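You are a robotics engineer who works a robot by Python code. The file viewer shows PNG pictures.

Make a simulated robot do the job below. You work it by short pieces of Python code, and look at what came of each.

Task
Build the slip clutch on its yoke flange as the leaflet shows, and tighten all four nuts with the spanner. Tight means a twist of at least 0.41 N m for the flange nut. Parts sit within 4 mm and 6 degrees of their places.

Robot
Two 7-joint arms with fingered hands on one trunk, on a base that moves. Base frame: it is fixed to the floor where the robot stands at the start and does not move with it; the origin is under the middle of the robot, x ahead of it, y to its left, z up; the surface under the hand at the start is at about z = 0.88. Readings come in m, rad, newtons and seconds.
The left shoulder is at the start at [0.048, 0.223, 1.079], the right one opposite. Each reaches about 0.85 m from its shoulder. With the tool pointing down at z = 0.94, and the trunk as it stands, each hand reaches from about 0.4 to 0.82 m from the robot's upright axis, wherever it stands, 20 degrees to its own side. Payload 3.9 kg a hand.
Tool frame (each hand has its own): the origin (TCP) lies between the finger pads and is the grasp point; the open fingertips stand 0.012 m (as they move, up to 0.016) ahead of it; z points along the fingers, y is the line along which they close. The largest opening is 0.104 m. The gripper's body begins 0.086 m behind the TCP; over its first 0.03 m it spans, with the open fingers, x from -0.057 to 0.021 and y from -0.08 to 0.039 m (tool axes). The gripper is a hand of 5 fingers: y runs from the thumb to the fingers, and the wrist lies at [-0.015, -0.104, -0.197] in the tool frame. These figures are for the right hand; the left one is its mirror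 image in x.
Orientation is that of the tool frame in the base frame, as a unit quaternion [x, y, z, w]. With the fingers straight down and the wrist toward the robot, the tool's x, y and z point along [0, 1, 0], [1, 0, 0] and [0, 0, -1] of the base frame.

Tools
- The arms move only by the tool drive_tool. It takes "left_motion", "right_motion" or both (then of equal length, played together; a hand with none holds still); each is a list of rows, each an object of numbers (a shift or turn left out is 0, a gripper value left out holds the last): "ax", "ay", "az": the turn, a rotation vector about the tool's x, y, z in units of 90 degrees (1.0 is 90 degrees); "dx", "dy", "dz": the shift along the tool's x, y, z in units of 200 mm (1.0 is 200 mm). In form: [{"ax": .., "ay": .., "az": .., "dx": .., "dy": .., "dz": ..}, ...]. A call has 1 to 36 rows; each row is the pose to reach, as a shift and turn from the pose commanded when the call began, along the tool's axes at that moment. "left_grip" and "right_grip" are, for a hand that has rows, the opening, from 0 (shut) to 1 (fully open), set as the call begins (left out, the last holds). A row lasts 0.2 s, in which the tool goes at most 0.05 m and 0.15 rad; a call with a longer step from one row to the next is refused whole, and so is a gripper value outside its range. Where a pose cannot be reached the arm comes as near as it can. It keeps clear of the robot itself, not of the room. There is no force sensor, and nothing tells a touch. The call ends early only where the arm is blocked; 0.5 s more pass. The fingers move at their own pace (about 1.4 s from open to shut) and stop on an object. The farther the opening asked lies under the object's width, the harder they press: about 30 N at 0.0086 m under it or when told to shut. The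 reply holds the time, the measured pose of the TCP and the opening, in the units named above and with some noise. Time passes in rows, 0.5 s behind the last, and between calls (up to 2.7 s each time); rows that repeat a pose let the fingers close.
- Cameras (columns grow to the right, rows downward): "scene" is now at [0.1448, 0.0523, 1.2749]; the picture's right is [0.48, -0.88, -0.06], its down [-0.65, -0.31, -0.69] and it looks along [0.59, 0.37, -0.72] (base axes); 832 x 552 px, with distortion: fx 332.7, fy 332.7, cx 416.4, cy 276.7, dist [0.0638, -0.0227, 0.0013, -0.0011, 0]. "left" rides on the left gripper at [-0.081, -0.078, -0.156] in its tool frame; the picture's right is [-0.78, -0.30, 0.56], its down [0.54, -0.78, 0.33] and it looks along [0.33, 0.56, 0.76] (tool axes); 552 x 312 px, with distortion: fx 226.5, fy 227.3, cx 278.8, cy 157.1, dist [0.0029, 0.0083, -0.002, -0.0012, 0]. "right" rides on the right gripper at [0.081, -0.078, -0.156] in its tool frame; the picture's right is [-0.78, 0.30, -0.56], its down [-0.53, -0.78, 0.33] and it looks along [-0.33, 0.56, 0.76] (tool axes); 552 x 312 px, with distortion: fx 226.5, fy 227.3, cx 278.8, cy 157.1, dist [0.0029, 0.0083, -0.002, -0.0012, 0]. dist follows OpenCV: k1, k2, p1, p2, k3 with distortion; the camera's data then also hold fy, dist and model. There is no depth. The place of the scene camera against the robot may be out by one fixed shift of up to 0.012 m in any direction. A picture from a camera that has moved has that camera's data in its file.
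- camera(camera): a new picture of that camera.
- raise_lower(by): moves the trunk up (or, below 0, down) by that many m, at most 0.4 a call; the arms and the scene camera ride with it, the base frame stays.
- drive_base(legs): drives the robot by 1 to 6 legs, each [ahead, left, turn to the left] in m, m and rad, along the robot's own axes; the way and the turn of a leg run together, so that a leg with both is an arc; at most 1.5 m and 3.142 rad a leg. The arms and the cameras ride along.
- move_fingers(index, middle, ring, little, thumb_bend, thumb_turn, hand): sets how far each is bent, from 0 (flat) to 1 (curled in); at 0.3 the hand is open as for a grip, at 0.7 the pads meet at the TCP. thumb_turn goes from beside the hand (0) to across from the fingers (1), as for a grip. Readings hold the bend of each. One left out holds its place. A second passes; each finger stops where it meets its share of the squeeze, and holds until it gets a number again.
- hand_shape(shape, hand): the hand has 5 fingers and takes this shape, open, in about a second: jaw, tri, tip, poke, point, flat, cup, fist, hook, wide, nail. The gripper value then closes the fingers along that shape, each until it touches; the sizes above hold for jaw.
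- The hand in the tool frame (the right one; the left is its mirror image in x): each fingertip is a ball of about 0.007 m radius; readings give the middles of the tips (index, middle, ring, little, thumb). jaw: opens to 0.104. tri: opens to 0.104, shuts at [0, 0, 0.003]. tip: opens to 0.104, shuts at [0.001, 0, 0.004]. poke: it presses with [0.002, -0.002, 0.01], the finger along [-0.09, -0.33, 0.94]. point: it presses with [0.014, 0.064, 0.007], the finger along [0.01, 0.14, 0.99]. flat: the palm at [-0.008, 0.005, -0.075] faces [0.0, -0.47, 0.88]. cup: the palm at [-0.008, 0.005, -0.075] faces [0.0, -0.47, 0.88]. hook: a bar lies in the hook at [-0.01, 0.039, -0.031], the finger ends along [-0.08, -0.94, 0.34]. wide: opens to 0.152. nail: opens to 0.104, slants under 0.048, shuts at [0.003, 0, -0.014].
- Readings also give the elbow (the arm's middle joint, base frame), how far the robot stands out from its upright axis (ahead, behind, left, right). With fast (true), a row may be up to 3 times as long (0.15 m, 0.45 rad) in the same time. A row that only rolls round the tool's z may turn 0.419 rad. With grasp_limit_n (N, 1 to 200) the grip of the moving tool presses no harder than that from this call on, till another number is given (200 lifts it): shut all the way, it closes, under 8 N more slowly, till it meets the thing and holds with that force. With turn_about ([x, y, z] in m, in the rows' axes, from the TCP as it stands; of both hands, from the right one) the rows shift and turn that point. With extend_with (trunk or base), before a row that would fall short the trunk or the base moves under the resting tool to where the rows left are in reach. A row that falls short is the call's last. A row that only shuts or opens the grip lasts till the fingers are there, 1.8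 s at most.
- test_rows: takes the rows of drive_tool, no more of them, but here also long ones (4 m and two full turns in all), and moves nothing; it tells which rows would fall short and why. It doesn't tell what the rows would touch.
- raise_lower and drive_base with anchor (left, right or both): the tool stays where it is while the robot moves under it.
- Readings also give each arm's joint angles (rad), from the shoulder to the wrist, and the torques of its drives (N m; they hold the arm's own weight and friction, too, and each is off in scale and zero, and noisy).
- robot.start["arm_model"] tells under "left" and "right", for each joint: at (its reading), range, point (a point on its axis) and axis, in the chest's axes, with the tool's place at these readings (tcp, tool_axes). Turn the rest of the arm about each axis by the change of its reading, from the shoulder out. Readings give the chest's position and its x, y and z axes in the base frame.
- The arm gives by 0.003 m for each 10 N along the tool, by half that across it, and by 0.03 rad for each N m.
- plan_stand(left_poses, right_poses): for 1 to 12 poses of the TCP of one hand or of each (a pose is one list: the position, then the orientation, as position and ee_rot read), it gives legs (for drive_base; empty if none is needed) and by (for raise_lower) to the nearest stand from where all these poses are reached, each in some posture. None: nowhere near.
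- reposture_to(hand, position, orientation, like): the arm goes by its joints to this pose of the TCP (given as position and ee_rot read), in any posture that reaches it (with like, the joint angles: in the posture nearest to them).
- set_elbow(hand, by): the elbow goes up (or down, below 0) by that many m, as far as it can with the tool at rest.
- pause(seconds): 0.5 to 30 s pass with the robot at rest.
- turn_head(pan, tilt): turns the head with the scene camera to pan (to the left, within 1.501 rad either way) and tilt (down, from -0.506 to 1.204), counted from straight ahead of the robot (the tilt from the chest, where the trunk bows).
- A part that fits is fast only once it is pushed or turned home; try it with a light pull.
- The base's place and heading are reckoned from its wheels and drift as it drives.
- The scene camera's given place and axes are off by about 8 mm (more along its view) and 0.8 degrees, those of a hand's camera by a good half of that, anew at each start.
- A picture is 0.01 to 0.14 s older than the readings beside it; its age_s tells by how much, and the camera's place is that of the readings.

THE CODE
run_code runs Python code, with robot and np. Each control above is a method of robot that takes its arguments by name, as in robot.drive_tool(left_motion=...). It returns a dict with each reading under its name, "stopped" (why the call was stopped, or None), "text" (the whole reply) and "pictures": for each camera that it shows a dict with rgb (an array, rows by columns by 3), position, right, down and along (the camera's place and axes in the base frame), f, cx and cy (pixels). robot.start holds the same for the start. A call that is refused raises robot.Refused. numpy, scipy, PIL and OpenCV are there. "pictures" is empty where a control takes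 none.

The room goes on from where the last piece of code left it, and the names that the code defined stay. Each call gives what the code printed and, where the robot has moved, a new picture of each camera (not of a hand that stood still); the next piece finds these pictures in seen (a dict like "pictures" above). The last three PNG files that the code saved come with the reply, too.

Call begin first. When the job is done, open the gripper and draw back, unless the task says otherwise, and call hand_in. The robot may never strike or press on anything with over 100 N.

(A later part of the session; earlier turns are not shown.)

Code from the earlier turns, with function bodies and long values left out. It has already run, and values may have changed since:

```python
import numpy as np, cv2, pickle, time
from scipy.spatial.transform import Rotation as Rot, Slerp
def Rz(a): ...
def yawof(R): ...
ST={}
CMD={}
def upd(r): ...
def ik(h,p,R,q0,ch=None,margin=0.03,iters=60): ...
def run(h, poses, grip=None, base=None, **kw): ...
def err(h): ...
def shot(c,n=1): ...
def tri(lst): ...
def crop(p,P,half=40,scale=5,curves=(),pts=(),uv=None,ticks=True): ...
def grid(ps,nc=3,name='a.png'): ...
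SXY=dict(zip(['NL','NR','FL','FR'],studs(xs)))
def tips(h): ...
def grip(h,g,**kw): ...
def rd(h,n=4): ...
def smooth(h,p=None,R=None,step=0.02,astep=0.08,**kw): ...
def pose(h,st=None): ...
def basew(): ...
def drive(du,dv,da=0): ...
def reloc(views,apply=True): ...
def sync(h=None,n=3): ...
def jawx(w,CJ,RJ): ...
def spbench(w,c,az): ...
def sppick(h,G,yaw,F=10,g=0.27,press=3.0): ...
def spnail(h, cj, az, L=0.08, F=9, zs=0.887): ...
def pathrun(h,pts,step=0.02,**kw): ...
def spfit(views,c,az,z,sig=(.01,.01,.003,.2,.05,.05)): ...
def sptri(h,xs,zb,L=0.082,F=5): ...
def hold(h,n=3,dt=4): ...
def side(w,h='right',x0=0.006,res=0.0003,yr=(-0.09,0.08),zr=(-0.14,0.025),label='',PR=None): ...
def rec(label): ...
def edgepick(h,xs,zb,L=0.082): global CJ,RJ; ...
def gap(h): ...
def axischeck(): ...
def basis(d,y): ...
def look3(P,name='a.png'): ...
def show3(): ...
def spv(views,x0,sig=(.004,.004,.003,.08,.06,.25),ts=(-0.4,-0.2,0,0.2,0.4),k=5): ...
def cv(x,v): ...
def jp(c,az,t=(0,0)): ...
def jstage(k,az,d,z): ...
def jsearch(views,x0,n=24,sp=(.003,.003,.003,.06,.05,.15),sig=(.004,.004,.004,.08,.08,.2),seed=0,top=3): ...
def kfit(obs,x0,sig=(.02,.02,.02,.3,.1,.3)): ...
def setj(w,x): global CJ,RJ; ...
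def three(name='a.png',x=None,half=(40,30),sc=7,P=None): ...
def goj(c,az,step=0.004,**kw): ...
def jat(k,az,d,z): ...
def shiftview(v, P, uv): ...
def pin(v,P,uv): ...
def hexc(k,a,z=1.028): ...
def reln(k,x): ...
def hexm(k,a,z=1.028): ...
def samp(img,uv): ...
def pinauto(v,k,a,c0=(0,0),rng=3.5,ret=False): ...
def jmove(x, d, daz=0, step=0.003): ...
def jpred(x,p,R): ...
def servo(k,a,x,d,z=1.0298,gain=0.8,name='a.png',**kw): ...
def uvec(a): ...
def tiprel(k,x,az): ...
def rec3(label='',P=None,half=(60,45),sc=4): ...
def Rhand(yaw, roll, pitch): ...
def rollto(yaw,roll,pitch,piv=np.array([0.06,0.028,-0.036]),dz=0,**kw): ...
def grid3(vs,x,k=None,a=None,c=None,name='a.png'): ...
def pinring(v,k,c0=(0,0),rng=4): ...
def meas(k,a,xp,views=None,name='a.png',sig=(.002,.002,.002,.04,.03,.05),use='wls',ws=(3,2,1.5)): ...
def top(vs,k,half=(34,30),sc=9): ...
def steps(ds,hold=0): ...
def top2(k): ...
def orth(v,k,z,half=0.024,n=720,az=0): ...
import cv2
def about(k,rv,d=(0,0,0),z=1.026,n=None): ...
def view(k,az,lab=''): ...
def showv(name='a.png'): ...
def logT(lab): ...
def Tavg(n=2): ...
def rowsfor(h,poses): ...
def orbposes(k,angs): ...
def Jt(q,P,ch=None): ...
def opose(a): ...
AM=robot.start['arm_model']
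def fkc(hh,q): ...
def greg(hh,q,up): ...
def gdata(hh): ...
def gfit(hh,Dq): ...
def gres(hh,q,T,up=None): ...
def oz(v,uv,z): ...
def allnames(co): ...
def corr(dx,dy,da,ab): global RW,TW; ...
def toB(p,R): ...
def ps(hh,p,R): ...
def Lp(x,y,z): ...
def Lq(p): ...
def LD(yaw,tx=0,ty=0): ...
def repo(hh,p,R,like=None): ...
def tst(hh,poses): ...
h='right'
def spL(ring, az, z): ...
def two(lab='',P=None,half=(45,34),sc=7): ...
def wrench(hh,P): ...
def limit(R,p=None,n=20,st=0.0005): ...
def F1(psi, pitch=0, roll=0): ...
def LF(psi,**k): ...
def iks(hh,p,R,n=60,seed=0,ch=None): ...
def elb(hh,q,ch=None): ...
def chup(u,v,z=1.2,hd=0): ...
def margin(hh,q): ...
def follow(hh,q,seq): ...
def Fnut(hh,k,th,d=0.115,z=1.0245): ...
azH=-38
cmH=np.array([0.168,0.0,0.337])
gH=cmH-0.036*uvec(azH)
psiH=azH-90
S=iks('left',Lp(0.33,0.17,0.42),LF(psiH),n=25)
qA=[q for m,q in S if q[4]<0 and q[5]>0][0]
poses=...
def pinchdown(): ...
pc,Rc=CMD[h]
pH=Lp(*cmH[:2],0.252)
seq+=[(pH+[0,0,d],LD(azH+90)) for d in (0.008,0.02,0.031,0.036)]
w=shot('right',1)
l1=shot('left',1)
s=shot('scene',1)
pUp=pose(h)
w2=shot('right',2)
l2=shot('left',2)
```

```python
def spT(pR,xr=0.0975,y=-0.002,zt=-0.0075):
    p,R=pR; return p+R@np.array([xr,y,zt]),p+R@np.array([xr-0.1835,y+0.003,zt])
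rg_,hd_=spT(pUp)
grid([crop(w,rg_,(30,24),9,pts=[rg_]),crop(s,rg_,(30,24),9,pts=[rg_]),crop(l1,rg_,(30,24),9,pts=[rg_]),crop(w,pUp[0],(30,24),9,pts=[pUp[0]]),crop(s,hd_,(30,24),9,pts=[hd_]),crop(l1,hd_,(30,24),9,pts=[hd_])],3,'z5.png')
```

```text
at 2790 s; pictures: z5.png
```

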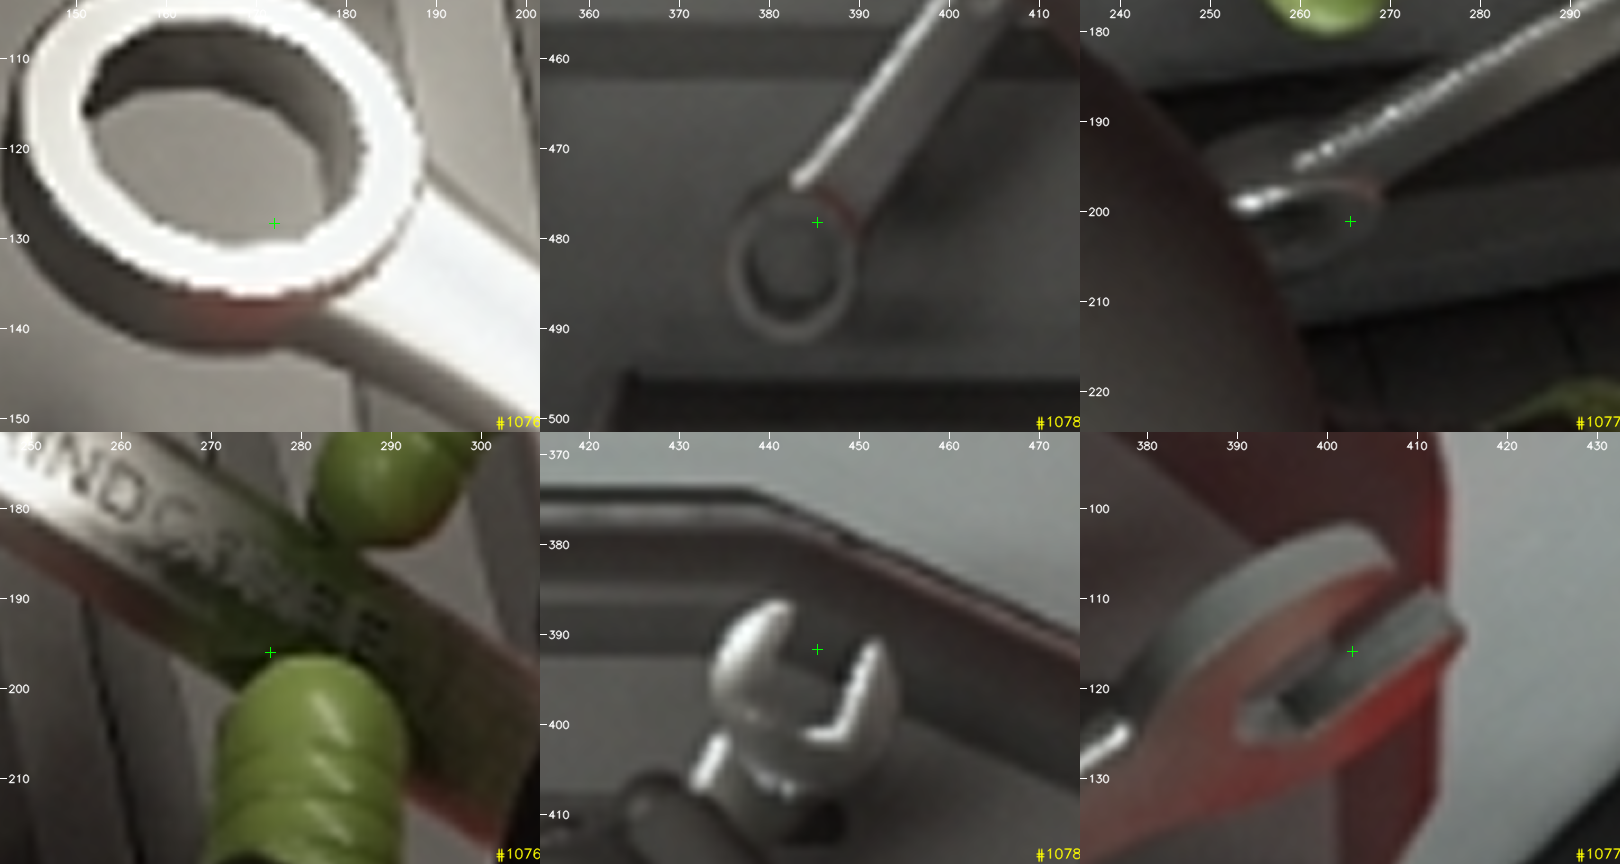

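```python
Xr,res=tri([(w,(166.3,118.3)),(s,(382.5,483)),(l1,(259.5,201.5))]); print(pUp[1].T@(Xr-pUp[0])*1e3,res)
Xh,res=tri([(s,(444,397.5)),(l1,(397,120.5))]); print(pUp[1].T@(Xh-pUp[0])*1e3,res,np.linalg.norm(Xr-Xh))
# dry placement of the empty right hand at handover height, test of the left approach
pc,Rc=CMD[h]; pTop=np.array([pc[0],pc[1],0.330]); smooth(h,pTop,Rc,step=0.025); print(err(h))
p,R=pose(h)
def lgrip(p,R,xt=0.040,yt=-0.002,zt=-0.0055):
    g=p+R@np.array([xt,yt,zt]); psi=yawof(R)-180; RL_=F1(psi); return g-RL_@np.array([0,0,0.002]),RL_
gp,gR=lgrip(p,R); print(Lq(gp),yawof(R))
print(tst('left',[(gp-gR[:,2]*d,gR) for d in (0.06,0.04,0.02,0.01,0.005,0,-0.005)]))
```

```text
[104.3521   1.6017  -7.403 ] [array([-0.8,  0.6]), array([-1.2, -2.7]), array([0.3, 1.5])]
[-79.2428  -3.1198  -6.5865] [array([ 0.8, -1.5]), array([-0.6,  0.6])] 0.1836573369494955
(array([-0.5801,  1.8211,  2.9   ]), array([-0.1121, -0.459 ,  0.0315]))
[0.1358 0.0264 0.3381] 50.78286308897025
every row is in reach
left fingertips at the last pose, as now bent (base frame): [[0.218, -1.072, 0.309], [0.202, -1.065, 0.309], [0.21, -1.005, 0.345], [0.203, -0.994, 0.346], [0.211, -1.068, 0.368]]
at 2791 s; pictures: scene, right
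```

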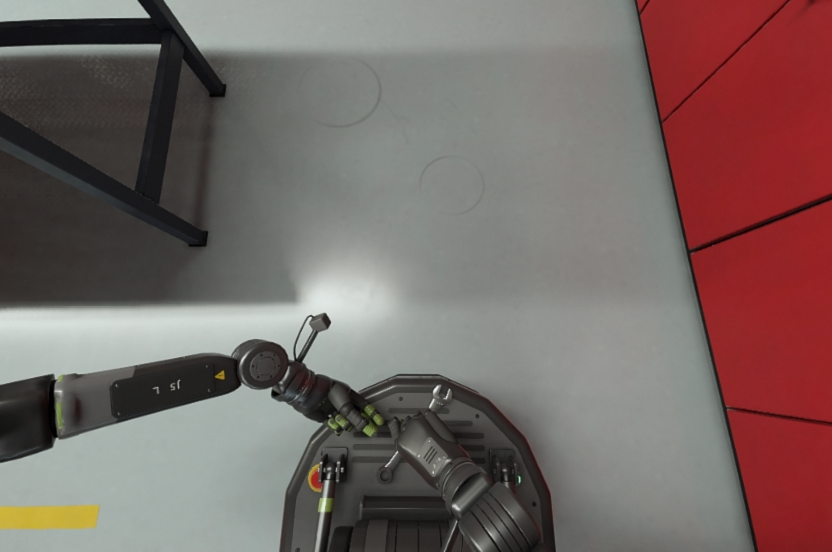

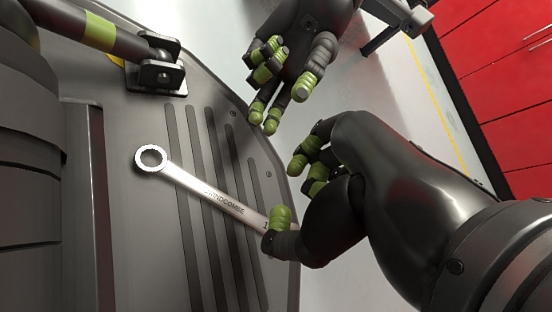

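```python
gp,gR=lgrip(p,R,xt=0.038,yt=0.0,zt=-0.003); gp=gp-gR[:,2]*0.0015
smooth('left',gp-gR[:,2]*0.06,gR,step=0.02); smooth('left',gp,gR,step=0.015); print(err('left'))
grip('left',0.055,hold=4,grasp_limit_n=30); TLf=tips('left'); print((TLf*1e3).round(0).tolist())
w=shot('right',3); l1=shot('left',3); s=shot('scene',3); p,R=pose(h); pl,Rl=pose('left')
tw=[pl+Rl@t for t in TLf[[0,1,4]]]; print([(R.T@(t-p)*1e3).round(1) for t in tw])
line=np.array([p+R@np.array([x_,0,-0.003]) for x_ in np.linspace(-0.01,0.1,23)])
tr=[p+R@t for t in tips(h)[[0,4]]]
grid([crop(v,tw[2],hh,sc,curves=[line],pts=tw+tr) for v,hh,sc in ((w,(50,40),6),(l1,(50,40),6),(s,(30,24),10))],3,'z6.png')
```

```text
(array([ 0.8907, -1.7632, -0.4171]), array([0.0377, 0.0717, 0.1933]))
[[-8.0, 10.0, 4.0], [9.0, 9.0, 4.0], [25.0, -7.0, -55.0], [37.0, -8.0, -61.0], [-0.0, -11.0, 3.0]]
[array([27.9, -1.5,  7.5]), array([45.3, -0.8,  6.1]), array([ 35.6,  -0.3, -14.4])]
at 2797 s; pictures: scene, left, z6.png
```

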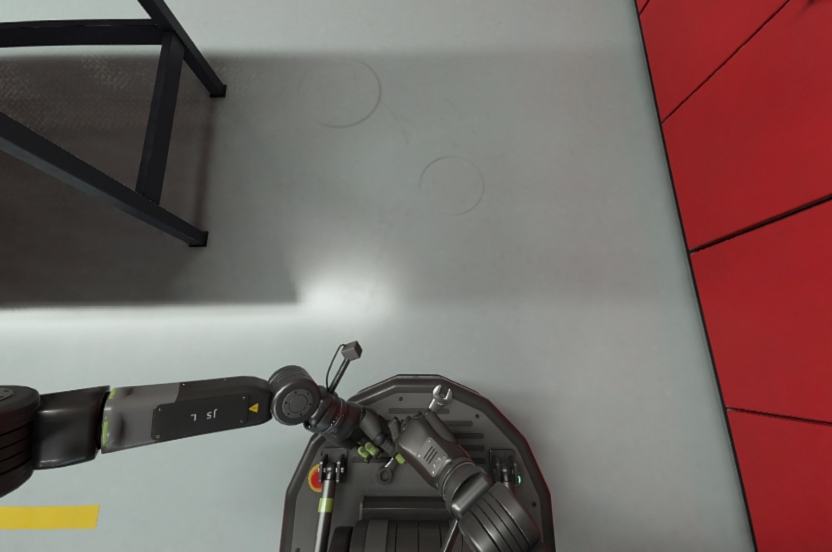

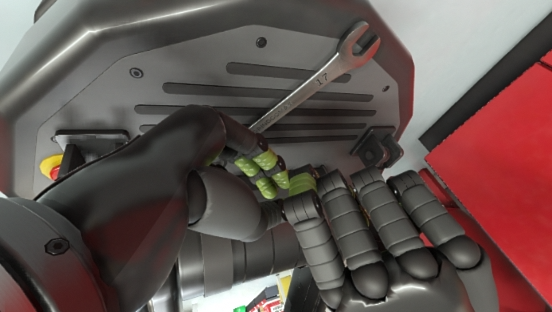

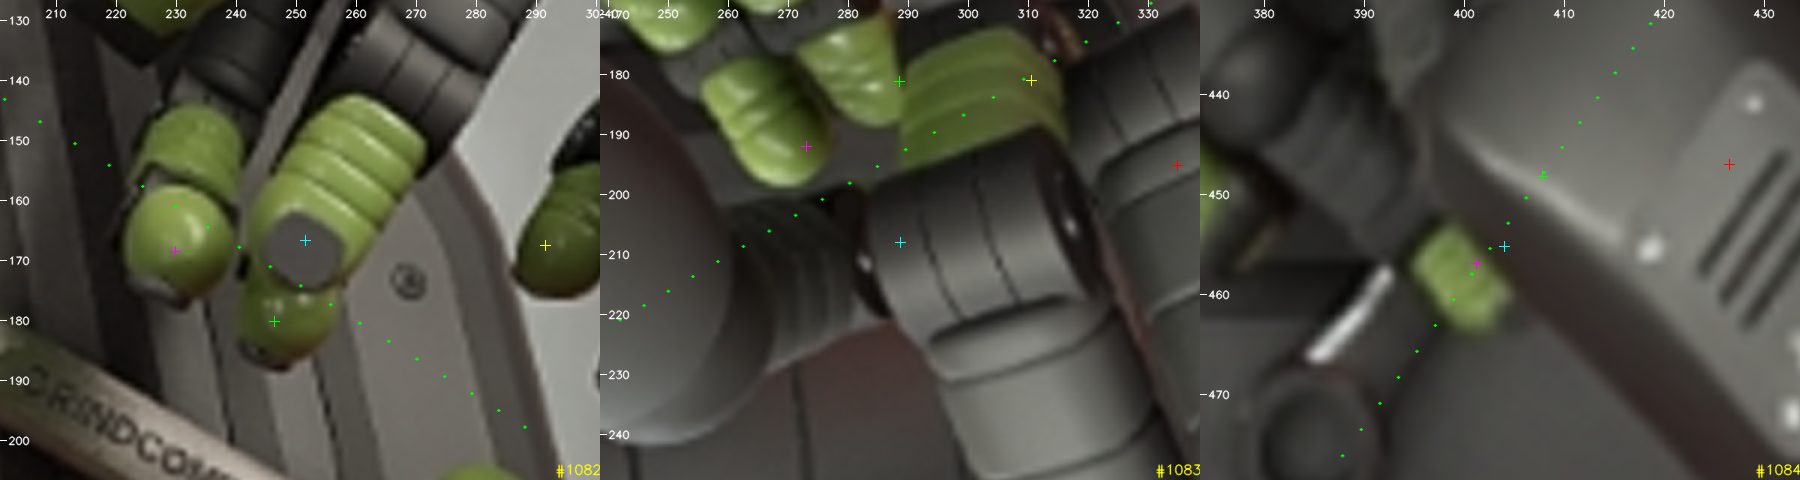

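```python
gp0,gR0=gp.copy(),gR.copy(); pR0=pose(h)[0].copy()
grip('left',0.42,hold=2); smooth('left',gp0-gR0[:,2]*0.06,gR0,step=0.02)
pc,Rc=CMD[h]; smooth(h,[pc[0],pc[1],0.262],Rc,step=0.02); wq=shot('right',1)
pinchdown()
ok=0.007<ST['right_width']<0.015
if ok:
    run(h,[(np.array([pc[0],pc[1],z_]),Rc) for z_ in (0.248,0.256,0.27,0.29,0.31,0.324,0.33)])
    print(ST['t'],ST['right_width'],(pose(h)[0]-pR0)*1e3)
    if 0.007<ST['right_width']<0.015:
        dP=pose(h)[0]-pR0
        run('left',[(gp0+dP-gR0[:,2]*d,gR0) for d in (0.05,0.03,0.012,0.003,0)])
        grip('left',0.0,hold=2,grasp_limit_n=30); print(ST['t'],ST['left_width'],ST['right_width'],(tips('left')*1e3).round(0).tolist())
w=shot('right',1); l1=shot('left',1); s=shot('scene',1)
grid([cv2.resize(v['rgb'],(828,468),interpolation=cv2.INTER_CUBIC) for v in (w,l1)],2,'z4.png')
```

```text
pinch t 2805.9 0.0108 0.247
2807.6 0.0108 [ 0.556 -1.308  0.7  ]
2811.7 0.002 0.0109 [[-8.0, 6.0, 4.0], [9.0, 6.0, 3.0], [24.0, -7.0, -58.0], [36.0, -7.0, -63.0], [1.0, -7.0, 2.0]]
at 2812 s; pictures: scene, right, left, z4.png
```

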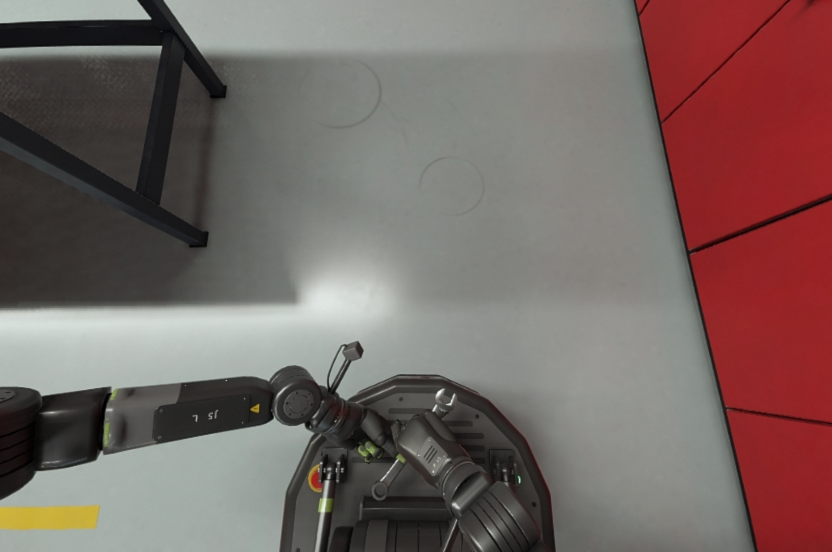

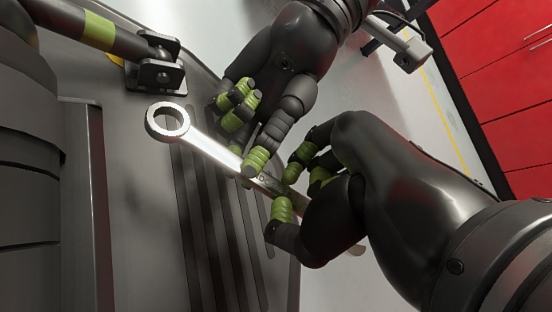

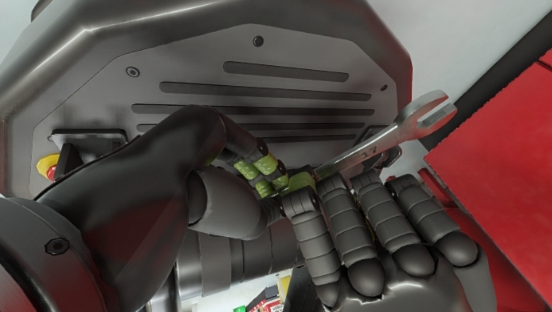

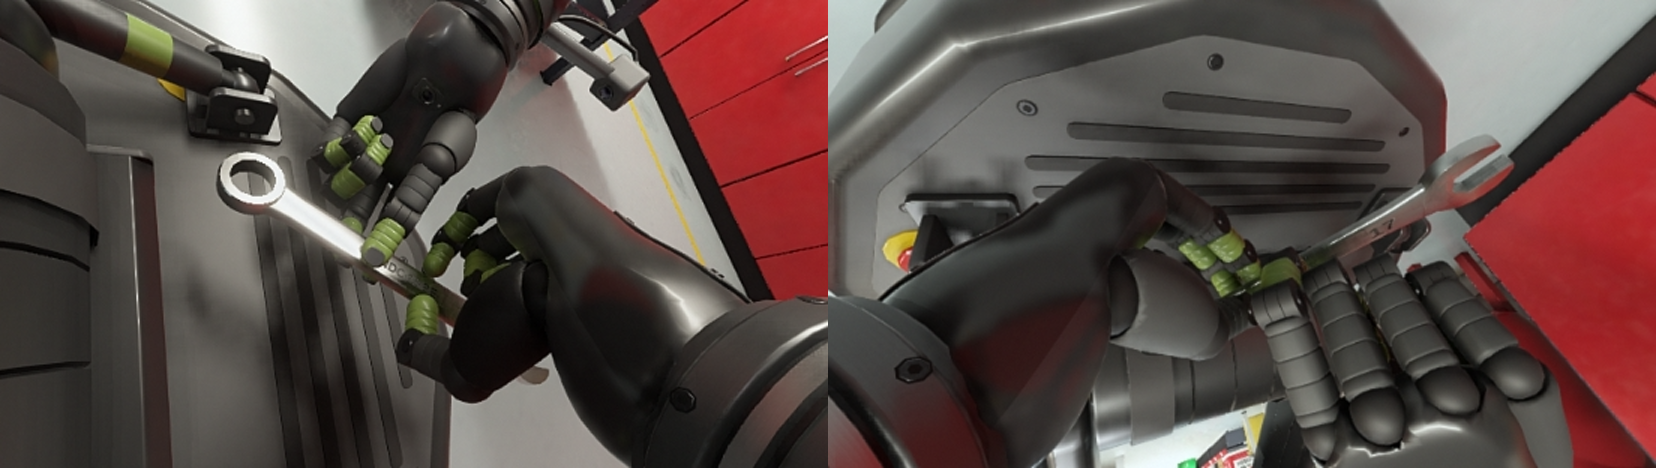

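```python
ims=[]; wA,lA=w,l1
def both(lab):
    w=shot('right',1); l1=shot('left',1); print(lab,ST['t'],ST['left_width'],(tips('left')[[0,1,4]]*1e3).round(0).tolist())
    ims.append([crop(w,None,(75,55),3,uv=(220,150)),crop(l1,None,(75,55),3,uv=(395,135))]); return w,l1
both('held')
grip(h,0.27,hold=2); both('open')
upd(robot.pause(seconds=5)); both('5s')
showv()
```

```text
held 2811.7 0.002 [[-8.0, 6.0, 4.0], [9.0, 6.0, 3.0], [1.0, -7.0, 2.0]]
open 2813.4 0.001 [[-6.0, 9.0, 4.0], [8.0, 5.0, 3.0], [-3.0, -7.0, 2.0]]
5s 2818.4 0.0009 [[-10.0, 7.0, 4.0], [8.0, 7.0, 3.0], [2.0, -7.0, 2.0]]
at 2818 s; pictures: scene, right, left, a.png
```

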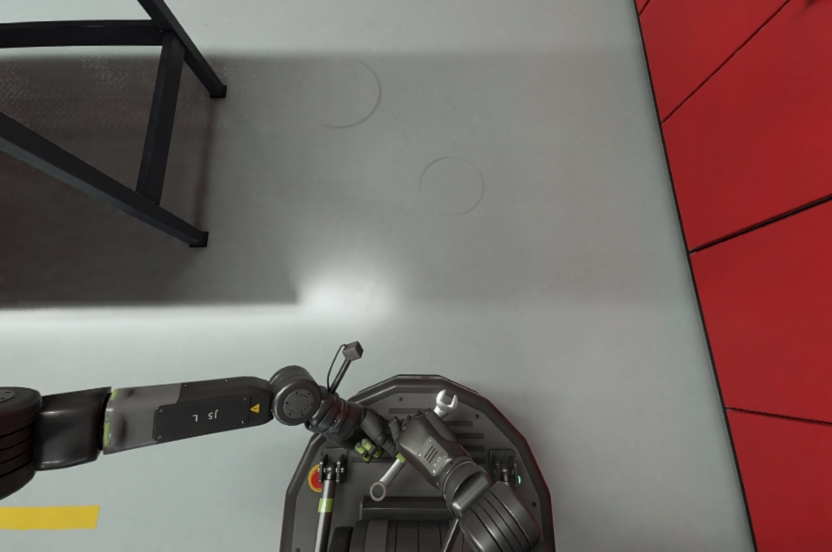

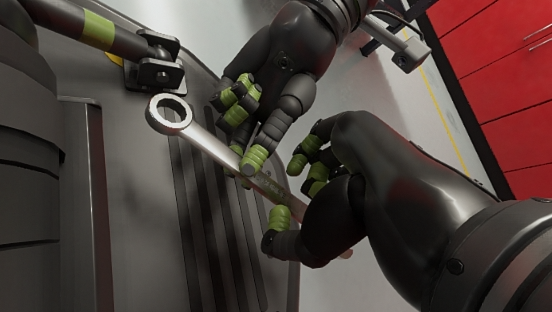

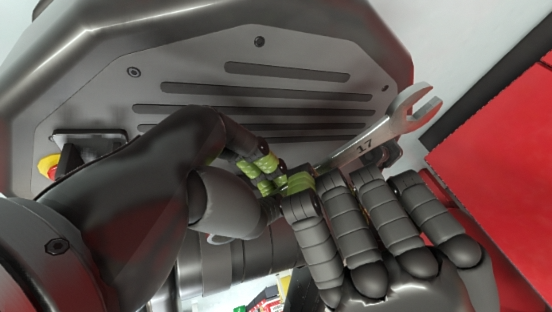

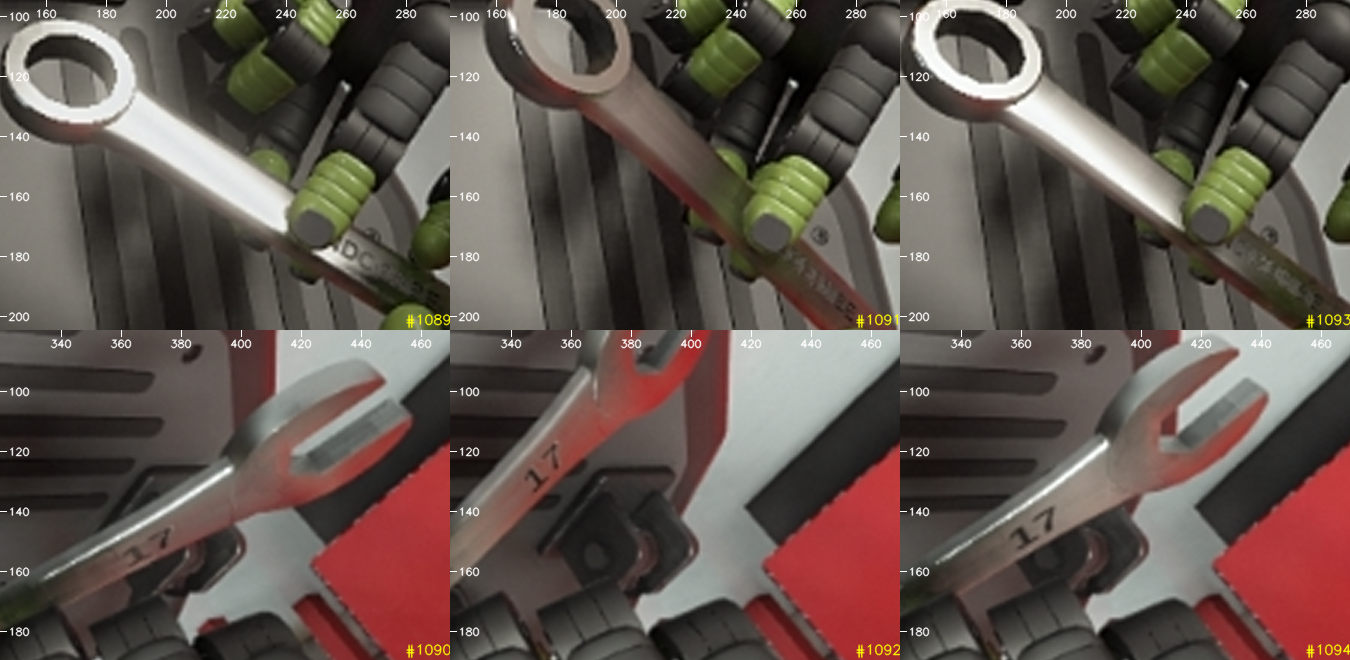

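```python
ims=[]
for i in range(4):
    upd(robot.pause(seconds=(3,5,10,15)[i])); w,l1=both(str(i))
showv()
```

```text
0 2821.4 0.0011 [[-9.0, 7.0, 4.0], [8.0, 6.0, 2.0], [-0.0, -7.0, 2.0]]
1 2826.4 0.0011 [[-10.0, 5.0, 3.0], [9.0, 5.0, 2.0], [0.0, -8.0, 3.0]]
2 2836.4 0.0008 [[-8.0, 7.0, 4.0], [8.0, 5.0, 2.0], [0.0, -8.0, 3.0]]
3 2851.4 0.0001 [[-10.0, 6.0, 2.0], [9.0, 5.0, 3.0], [-2.0, -9.0, 3.0]]
at 2851 s; pictures: scene, a.png
```

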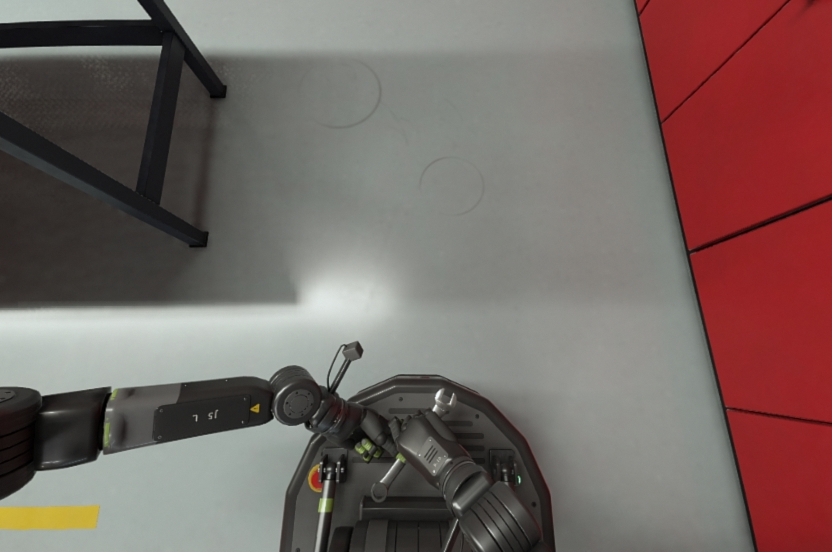

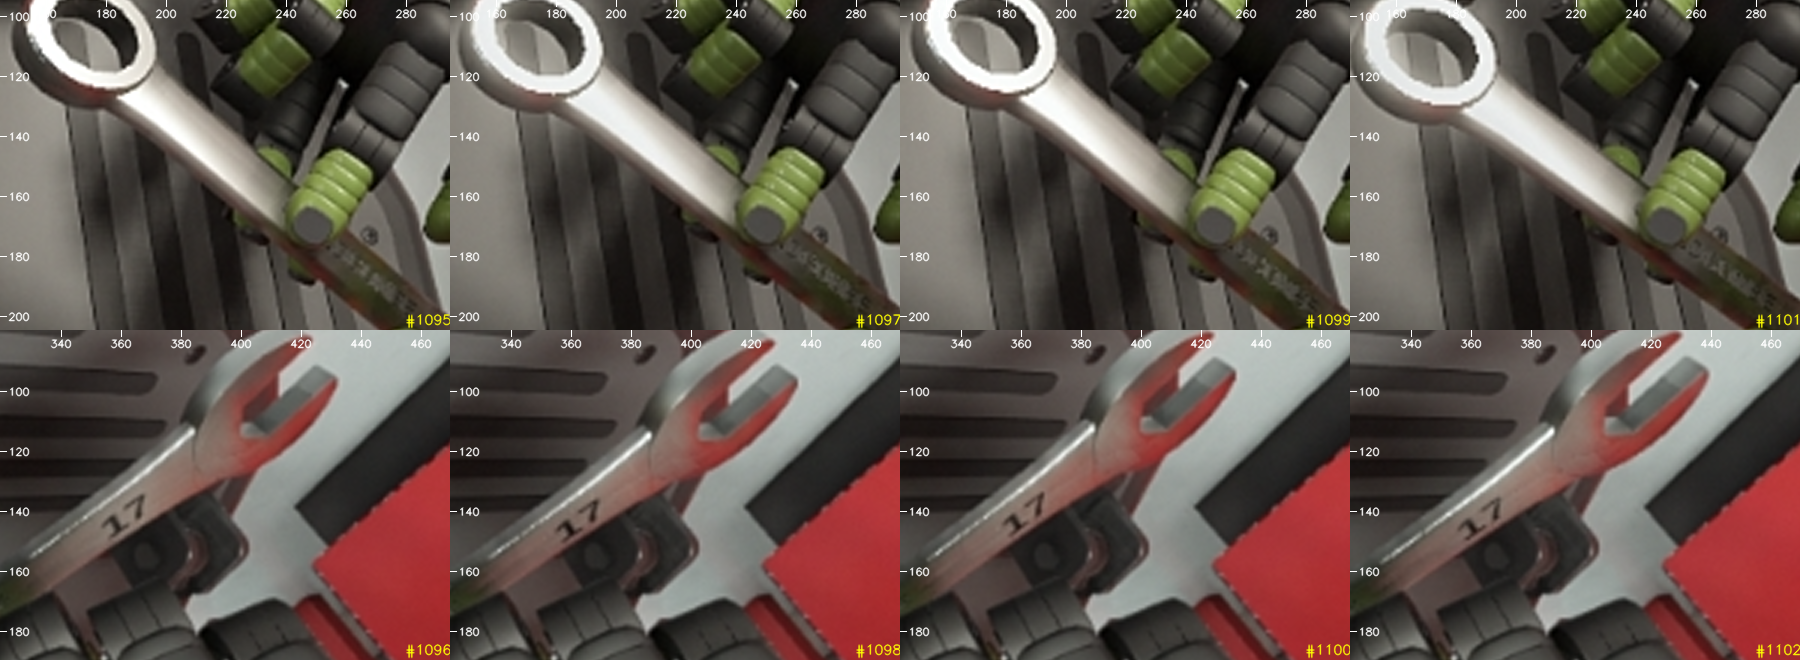

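```python
pc,Rc=CMD[h]; grip(h,0.33)
smooth(h,pc+[0,0,0.06],Rc,step=0.02); smooth(h,Lp(0.33,-0.22,0.42),LD(60),step=0.045,astep=0.13); smooth(h,Lp(0.50,-0.28,0.45),LD(30),step=0.045,astep=0.13); print(err(h))
pl,Rl=CMD['left']; psi0=psiH
path=[(Lp(0.16,0.04,0.37),LF(-125)),(Lp(0.22,0.05,0.42),LF(-110)),(Lp(0.32,0.05,0.47),LF(-90)),(Lp(0.42,0.05,0.50),LF(-65)),(Lp(0.50,0.05,0.55),LF(-45))]
print(tst('left',path))
q=np.array(ST['left_joint angles'])
for p_,R_ in path: q,e=ik('left',p_,R_,q); print(q.round(2),round(e,4))
l1=shot('left',1); grid([crop(l1,None,(110,70),5,uv=(350,155))],1,'z6.png'); print(ST['t'],(tips('left')[[0,1,4]]*1e3).round(0).tolist())
```

```text
(array([-2.9274, -1.6063,  5.9   ]), array([-0.0365, -0.4117, -0.1895]))
every row is in reach
left fingertips at the last pose, as now bent (base frame): [[0.566, -0.937, 0.544], [0.557, -0.952, 0.545], [0.49, -0.932, 0.555], [0.48, -0.94, 0.556], [0.562, -0.944, 0.559]]
[ 0.83  0.87 -1.63  1.9  -1.62  0.63 -1.6 ] 0.0
[ 0.84  1.03 -1.55  2.07 -1.61  0.5  -1.41] 0.0002
[ 0.9   1.1  -1.44  2.19 -1.84  0.36 -0.89] 0.0
[ 0.62  0.98 -1.01  2.25 -2.51  0.51 -0.04] 0.0
[ 0.59  0.73 -0.77  2.31 -2.79  0.9   0.3 ] 0.0
2858.2 [[-9.0, 6.0, 2.0], [9.0, 5.0, 3.0], [-1.0, -10.0, 3.0]]
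at 2858 s; pictures: scene, right, left, z6.png
```

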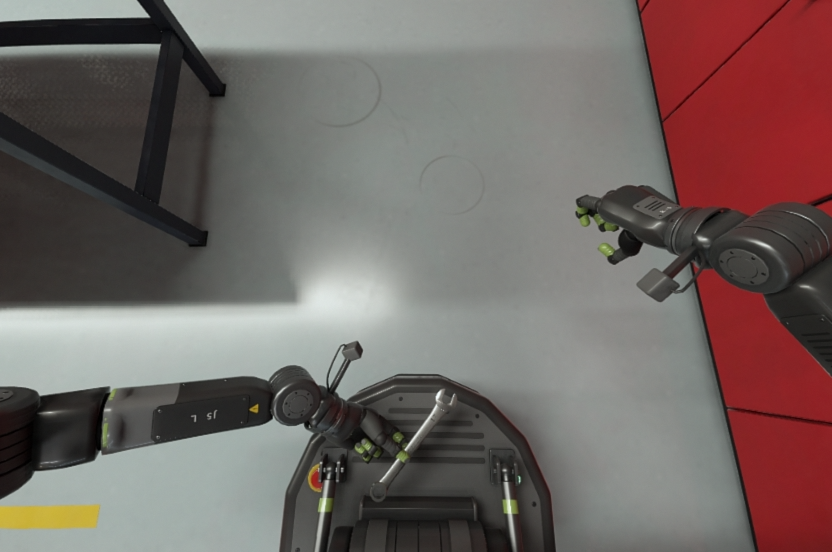

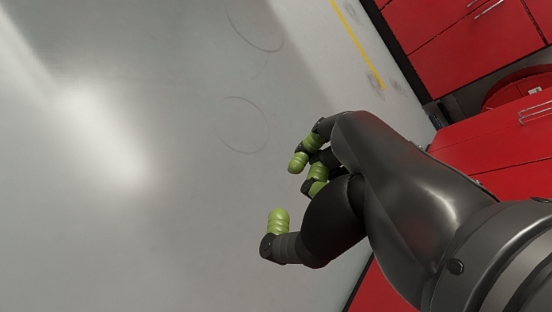

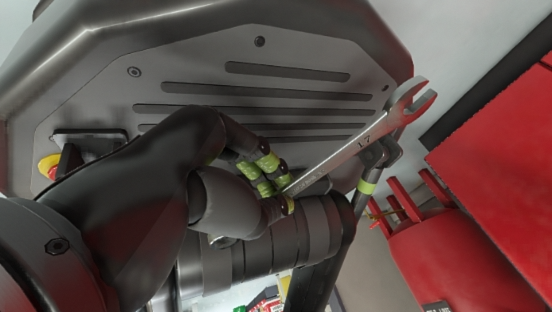

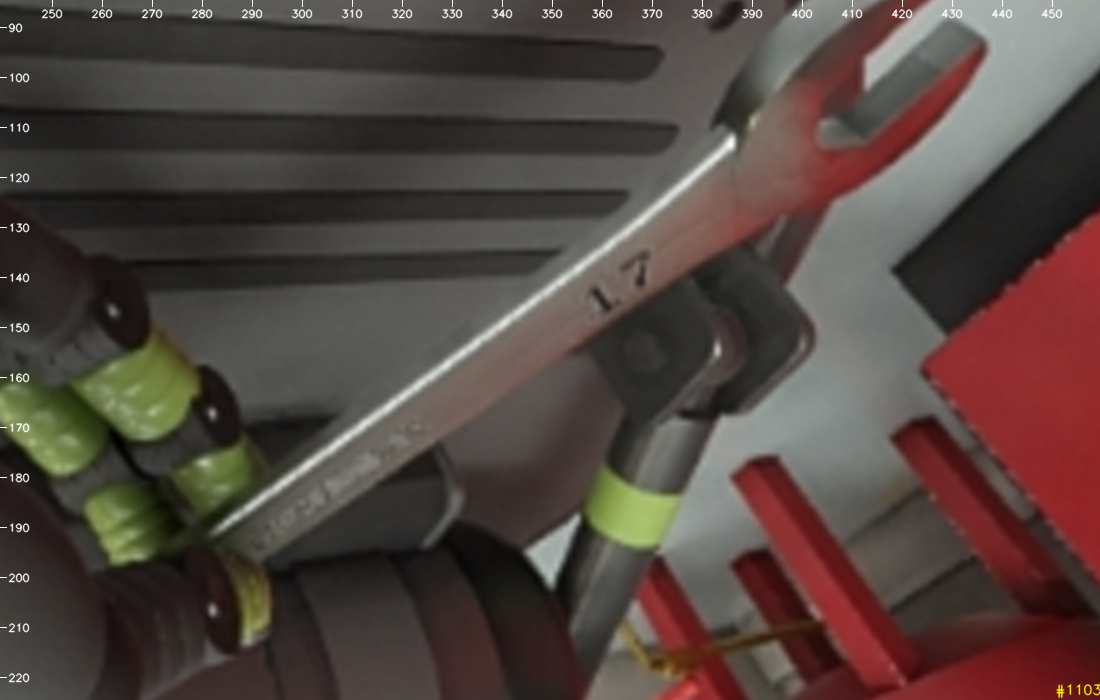

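```python
smooth(h,Lp(0.27,-0.10,0.34),LD(85,-25),step=0.045,astep=0.13); print(err(h))
ims=[]
def lg(lab=''):
    T=rd('left',3)[0]; print(lab,ST['t'],ST['left_width'],(T[[0,1,4]]*1e3).round(1).tolist(),'gap %.1f'%((T[0,1]+T[1,1])/2*1e3-T[4,1]*1e3),ST['left_bend'])
for i in range(4):
    if i: upd(robot.pause(seconds=10))
    lg(); w=shot('right',1); l1=shot('left',1); P=pose('left')[0]; ims.append([crop(w,P,(30,24),7.5),crop(l1,None,(90,72),2.5,uv=(355,145))])
showv()
```

```text
(array([-2.2887, -1.4638,  2.3   ]), array([-0.1254, -0.2236, -0.4294]))
 2861.2 0.0004 [[-9.0, 5.9, 2.5], [8.9, 5.0, 2.8], [-1.0, -9.5, 3.1]] gap 14.9 [0.7, 0.71, 1.0, 1.0, 0.69, 1.0]
 2871.2 0.0002 [[-9.0, 5.9, 2.5], [7.5, 4.8, 3.2], [-1.5, -7.9, 3.4]] gap 13.2 [0.7, 0.71, 1.0, 1.0, 0.69, 1.0]
 2881.2 0.0013 [[-8.6, 6.4, 3.1], [12.8, 5.1, 1.2], [-0.5, -8.0, 3.1]] gap 13.8 [0.7, 0.71, 1.0, 1.0, 0.69, 1.0]
 2891.2 0.0008 [[-8.6, 6.2, 2.3], [9.7, 4.6, 2.7], [-0.5, -8.0, 3.1]] gap 13.4 [0.7, 0.71, 1.0, 1.0, 0.69, 1.0]
at 2891 s; pictures: scene, right, left, a.png
```

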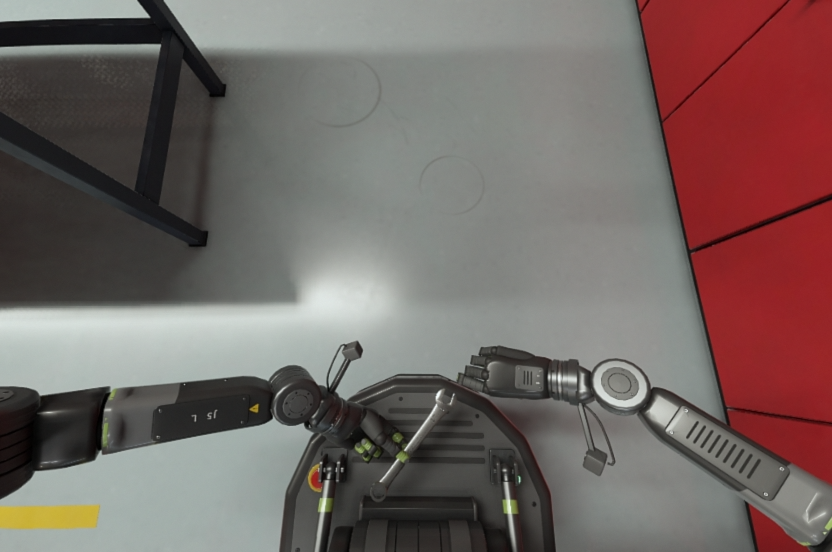

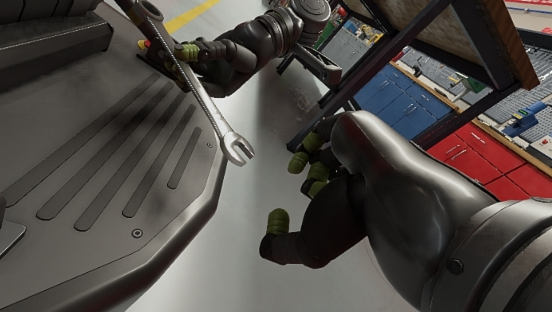

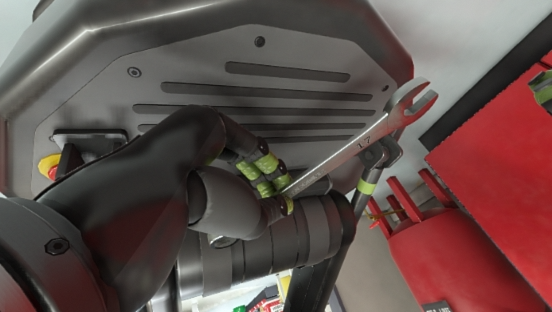

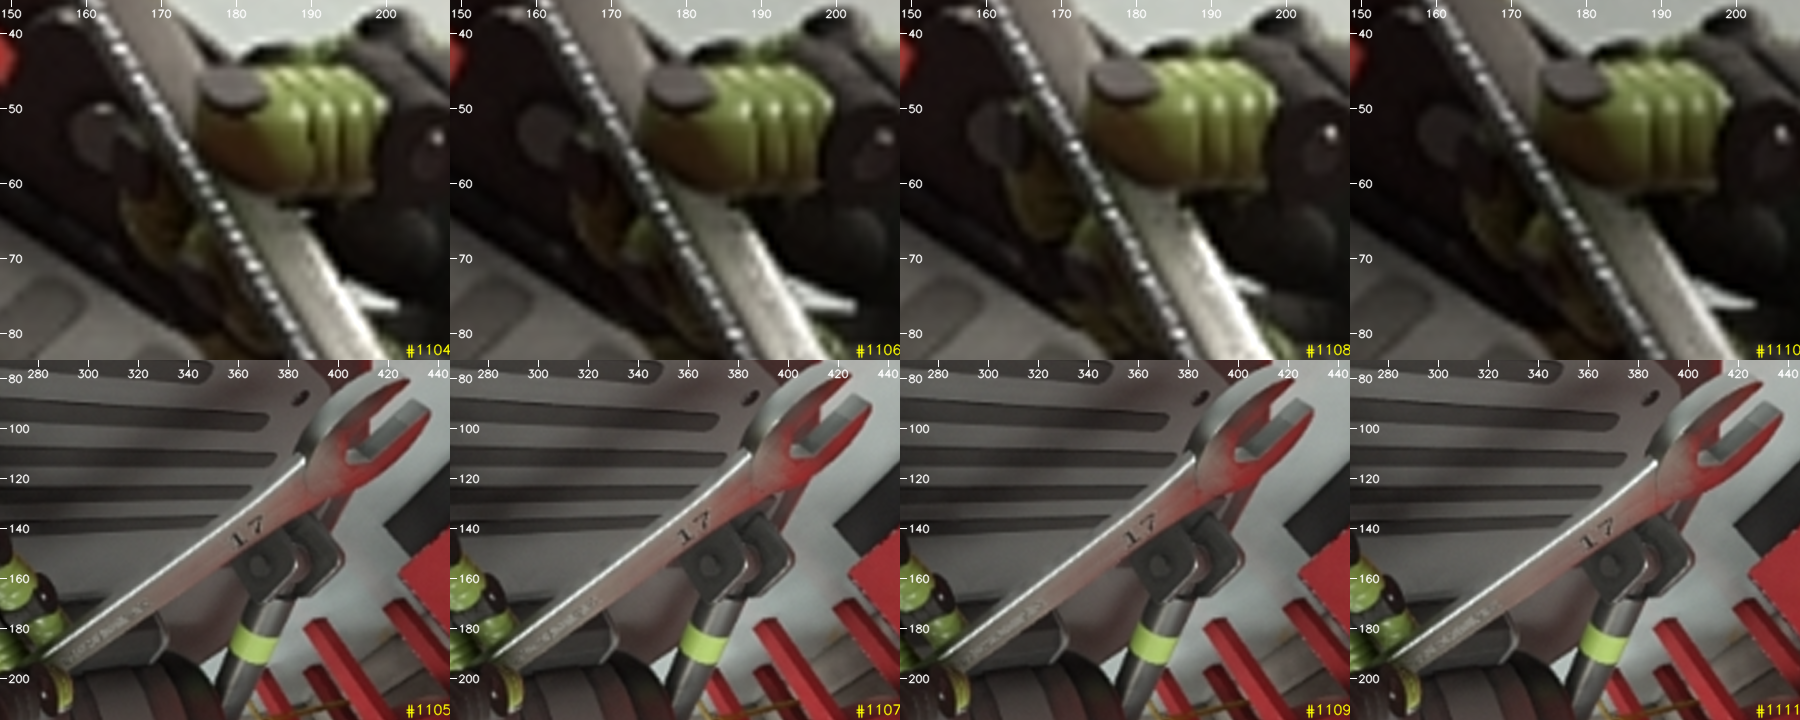

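```python
def glide(hh,way,step=0.03,astep=0.08,**kw):
    # smooth, eased path through waypoints
    P=[CMD[hh]]+list(way); seg=[max(np.linalg.norm(b_[0]-a_[0])/step,np.linalg.norm(Rot.from_matrix(a_[1].T@b_[1]).as_rotvec())/astep,1e-3) for a_,b_ in zip(P[:-1],P[1:])]
    cum=np.r_[0,np.cumsum(seg)]; n=int(np.ceil(cum[-1]*1.5))+1; t=np.arange(1,n+1)/n; t=t*t*(3-2*t)*cum[-1]; out=[]
    for a in t:
        i=min(np.searchsorted(cum,a-1e-9)-1,len(seg)-1); i=max(i,0); f=(a-cum[i])/seg[i]
        out.append((P[i][0]+(P[i+1][0]-P[i][0])*f,P[i][1]@Rot.from_rotvec(Rot.from_matrix(P[i][1].T@P[i+1][1]).as_rotvec()*f).as_matrix()))
    return run(hh,out,**kw)
smooth(h,Lp(0.36,-0.22,0.42),LD(60),step=0.045,astep=0.13); smooth(h,Lp(0.52,-0.30,0.62),LD(20),step=0.045,astep=0.13); print(err(h))
ims=[]
def chk(lab):
    l1=shot('left',1); T=tips('left'); print(lab,ST['t'],ST['left_width'],(T[[0,1,4]]*1e3).round(0).tolist(),Lq(pose('left')[0]).round(3),np.round(ST['left_joint angles'],2)); ims.append(crop(l1,None,(100,72),3,uv=(355,145)))
chk('start')
glide('left',[(Lp(0.16,0.04,0.37),LF(-125)),(Lp(0.22,0.05,0.42),LF(-110)),(Lp(0.32,0.05,0.47),LF(-90)),(Lp(0.44,0.05,0.52),LF(-70))],step=0.035,astep=0.1); chk('out')
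r=upd(robot.raise_lower(by=0.30)); sync(); print(r['stopped'],ST['chest position'],ST['trunk travel left (down, up)']); chk('raised')
pl,Rl=CMD['left']; print(tst('left',[(Lp(0.47,0.05,0.95),LF(-60)),(Lp(0.50,0.05,1.11),LF(-50))]))
grid(ims,3,'z6.png')
```

```text
(array([-2.7028, -0.4872,  5.6   ]), array([ 0.007 , -0.324 , -0.0376]))
start 2895.4 0.0009 [[-8.0, 7.0, 3.0], [10.0, 6.0, 2.0], [-0.0, -8.0, 3.0]] [0.141 0.026 0.336] [ 0.8   0.77 -1.66  1.78 -1.63  0.62 -1.65]
out 2900.1 0.0009 [[-8.0, 7.0, 3.0], [10.0, 6.0, 2.0], [-0.0, -8.0, 3.0]] [0.441 0.048 0.521] [ 0.82  1.01 -1.09  2.23 -2.23  0.52 -0.21]
None [0.0682, -1.1272, 1.2038] [-0.321, 0.071]
raised 2904.3 0.0008 [[-8.0, 6.0, 3.0], [10.0, 6.0, 2.0], [-0.0, -8.0, 3.0]] [0.44  0.049 0.819] [ 0.51  0.76 -1.03  1.73 -1.74  0.59 -0.76]
every row is in reach
left fingertips at the last pose, as now bent (base frame): [[0.566, -0.937, 1.104], [0.556, -0.951, 1.106], [0.492, -0.925, 1.116], [0.481, -0.932, 1.117], [0.562, -0.944, 1.119]]
at 2904 s; pictures: scene, right, left, z6.png
```

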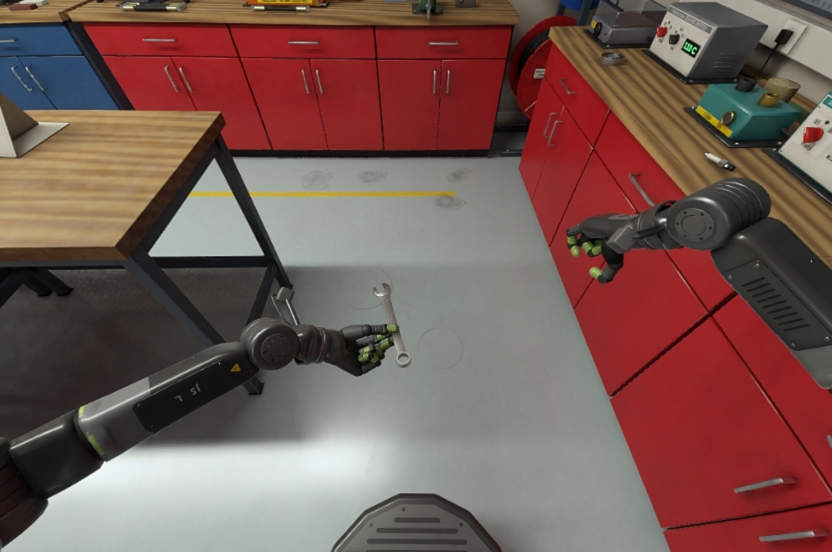

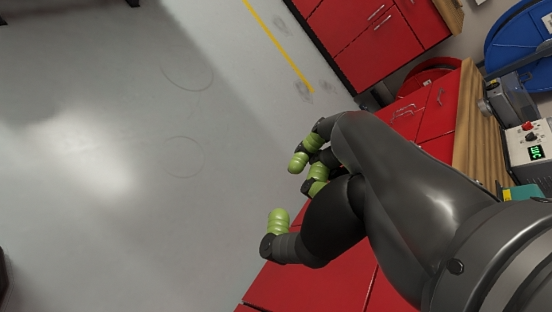

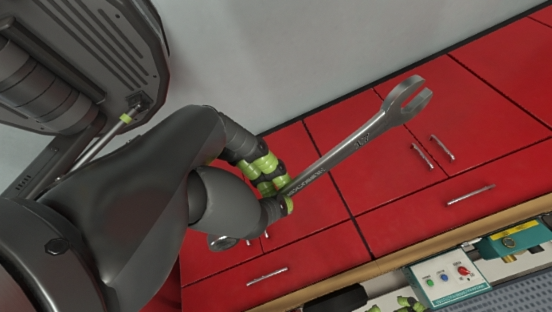

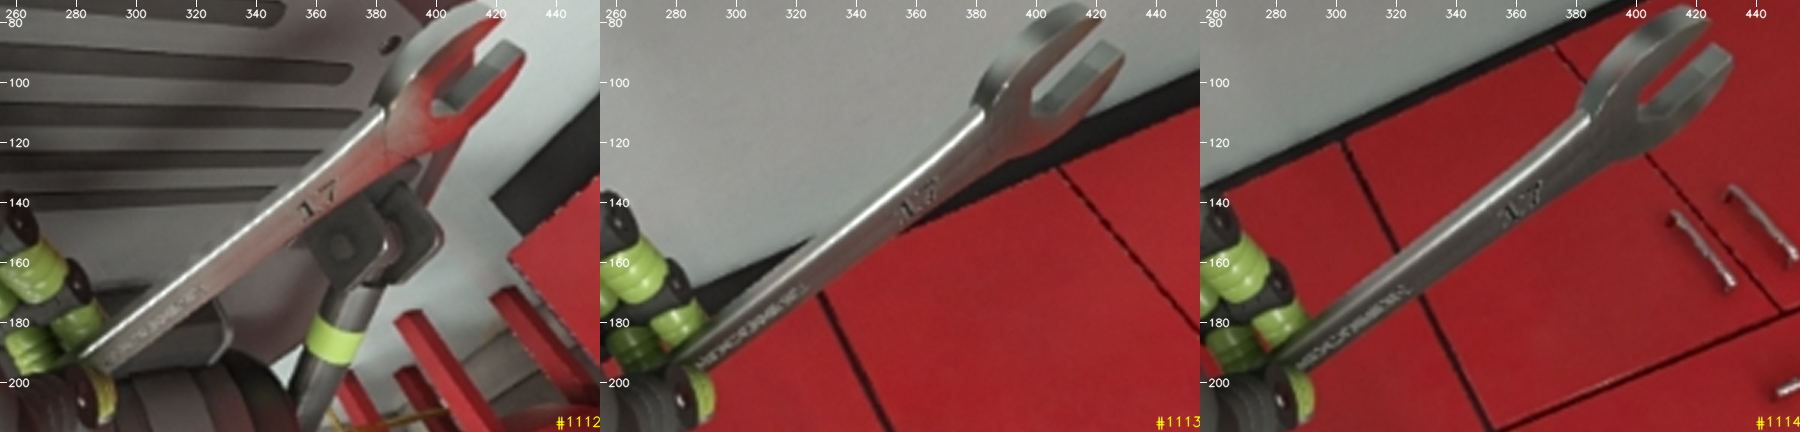

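```python
ims=[]
glide('left',[(Lp(0.48,0.05,0.95),LF(-58)),(Lp(0.53,0.05,1.11),LF(-45))],step=0.04,astep=0.1); chk('up')
smooth(h,Lp(0.52,-0.30,1.12),LD(20),step=0.045); print('elbows',ST['left_elbow'],ST['right_elbow'],ST['stands out'])
if pose('left')[0][2]>1.09 and pose('right')[0][2]>1.05:
    b=basew(); drive(-0.005-b[0],-0.33-b[1]); chk('bench')
    s=shot('scene',2); reloc([s]); sync(); print(basew(),pose('left')[0])
grid(ims,2,'z6.png')
```

```text
up 2907.4 0.0008 [[-8.0, 6.0, 3.0], [10.0, 6.0, 2.0], [-0.0, -8.0, 3.0]] [0.529 0.05  1.111] [ 0.99  0.64 -0.77  2.05 -2.15  1.24  0.3 ]
elbows [0.226, -0.6603, 1.0608] [0.4238, -1.5084, 1.1202] [0.582, 0.355, 0.484, 0.542]
drive None [ 0.0028 -0.3299 -0.0268]
bench 2914.2 0.0001 [[-8.0, 7.0, 5.0], [8.0, 5.0, 3.0], [-0.0, -8.0, 3.0]] [0.53  0.047 1.11 ] [ 0.99  0.64 -0.77  2.05 -2.15  1.24  0.31]
Traceback (most recent call last):
  File "code281", line 6, in <module>
    s=shot('scene',2); reloc([s]); sync(); print(basew(),pose('left')[0])
                       ~~~~~^^^^^
  File "code45", line 25, in reloc
    mm=[m for m in bf.match(d,LD) if m.distance<0.35]
                   ~~~~~~~~^^^^^^
cv2.error: OpenCV(4.12.0) :-1: error: (-5:Bad argument) in function 'match'
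> Overload resolution failed:
>  - trainDescriptors is not a numpy array, neither a scalar
>  - Can't parse 'masks'. Input argument doesn't provide sequence protocol
>  - Expected Ptr<cv::UMat> for argument 'trainDescriptors'
>  - Can't parse 'masks'. Input argument doesn't provide sequence protocol
at 2914 s; pictures: scene, right, left
```

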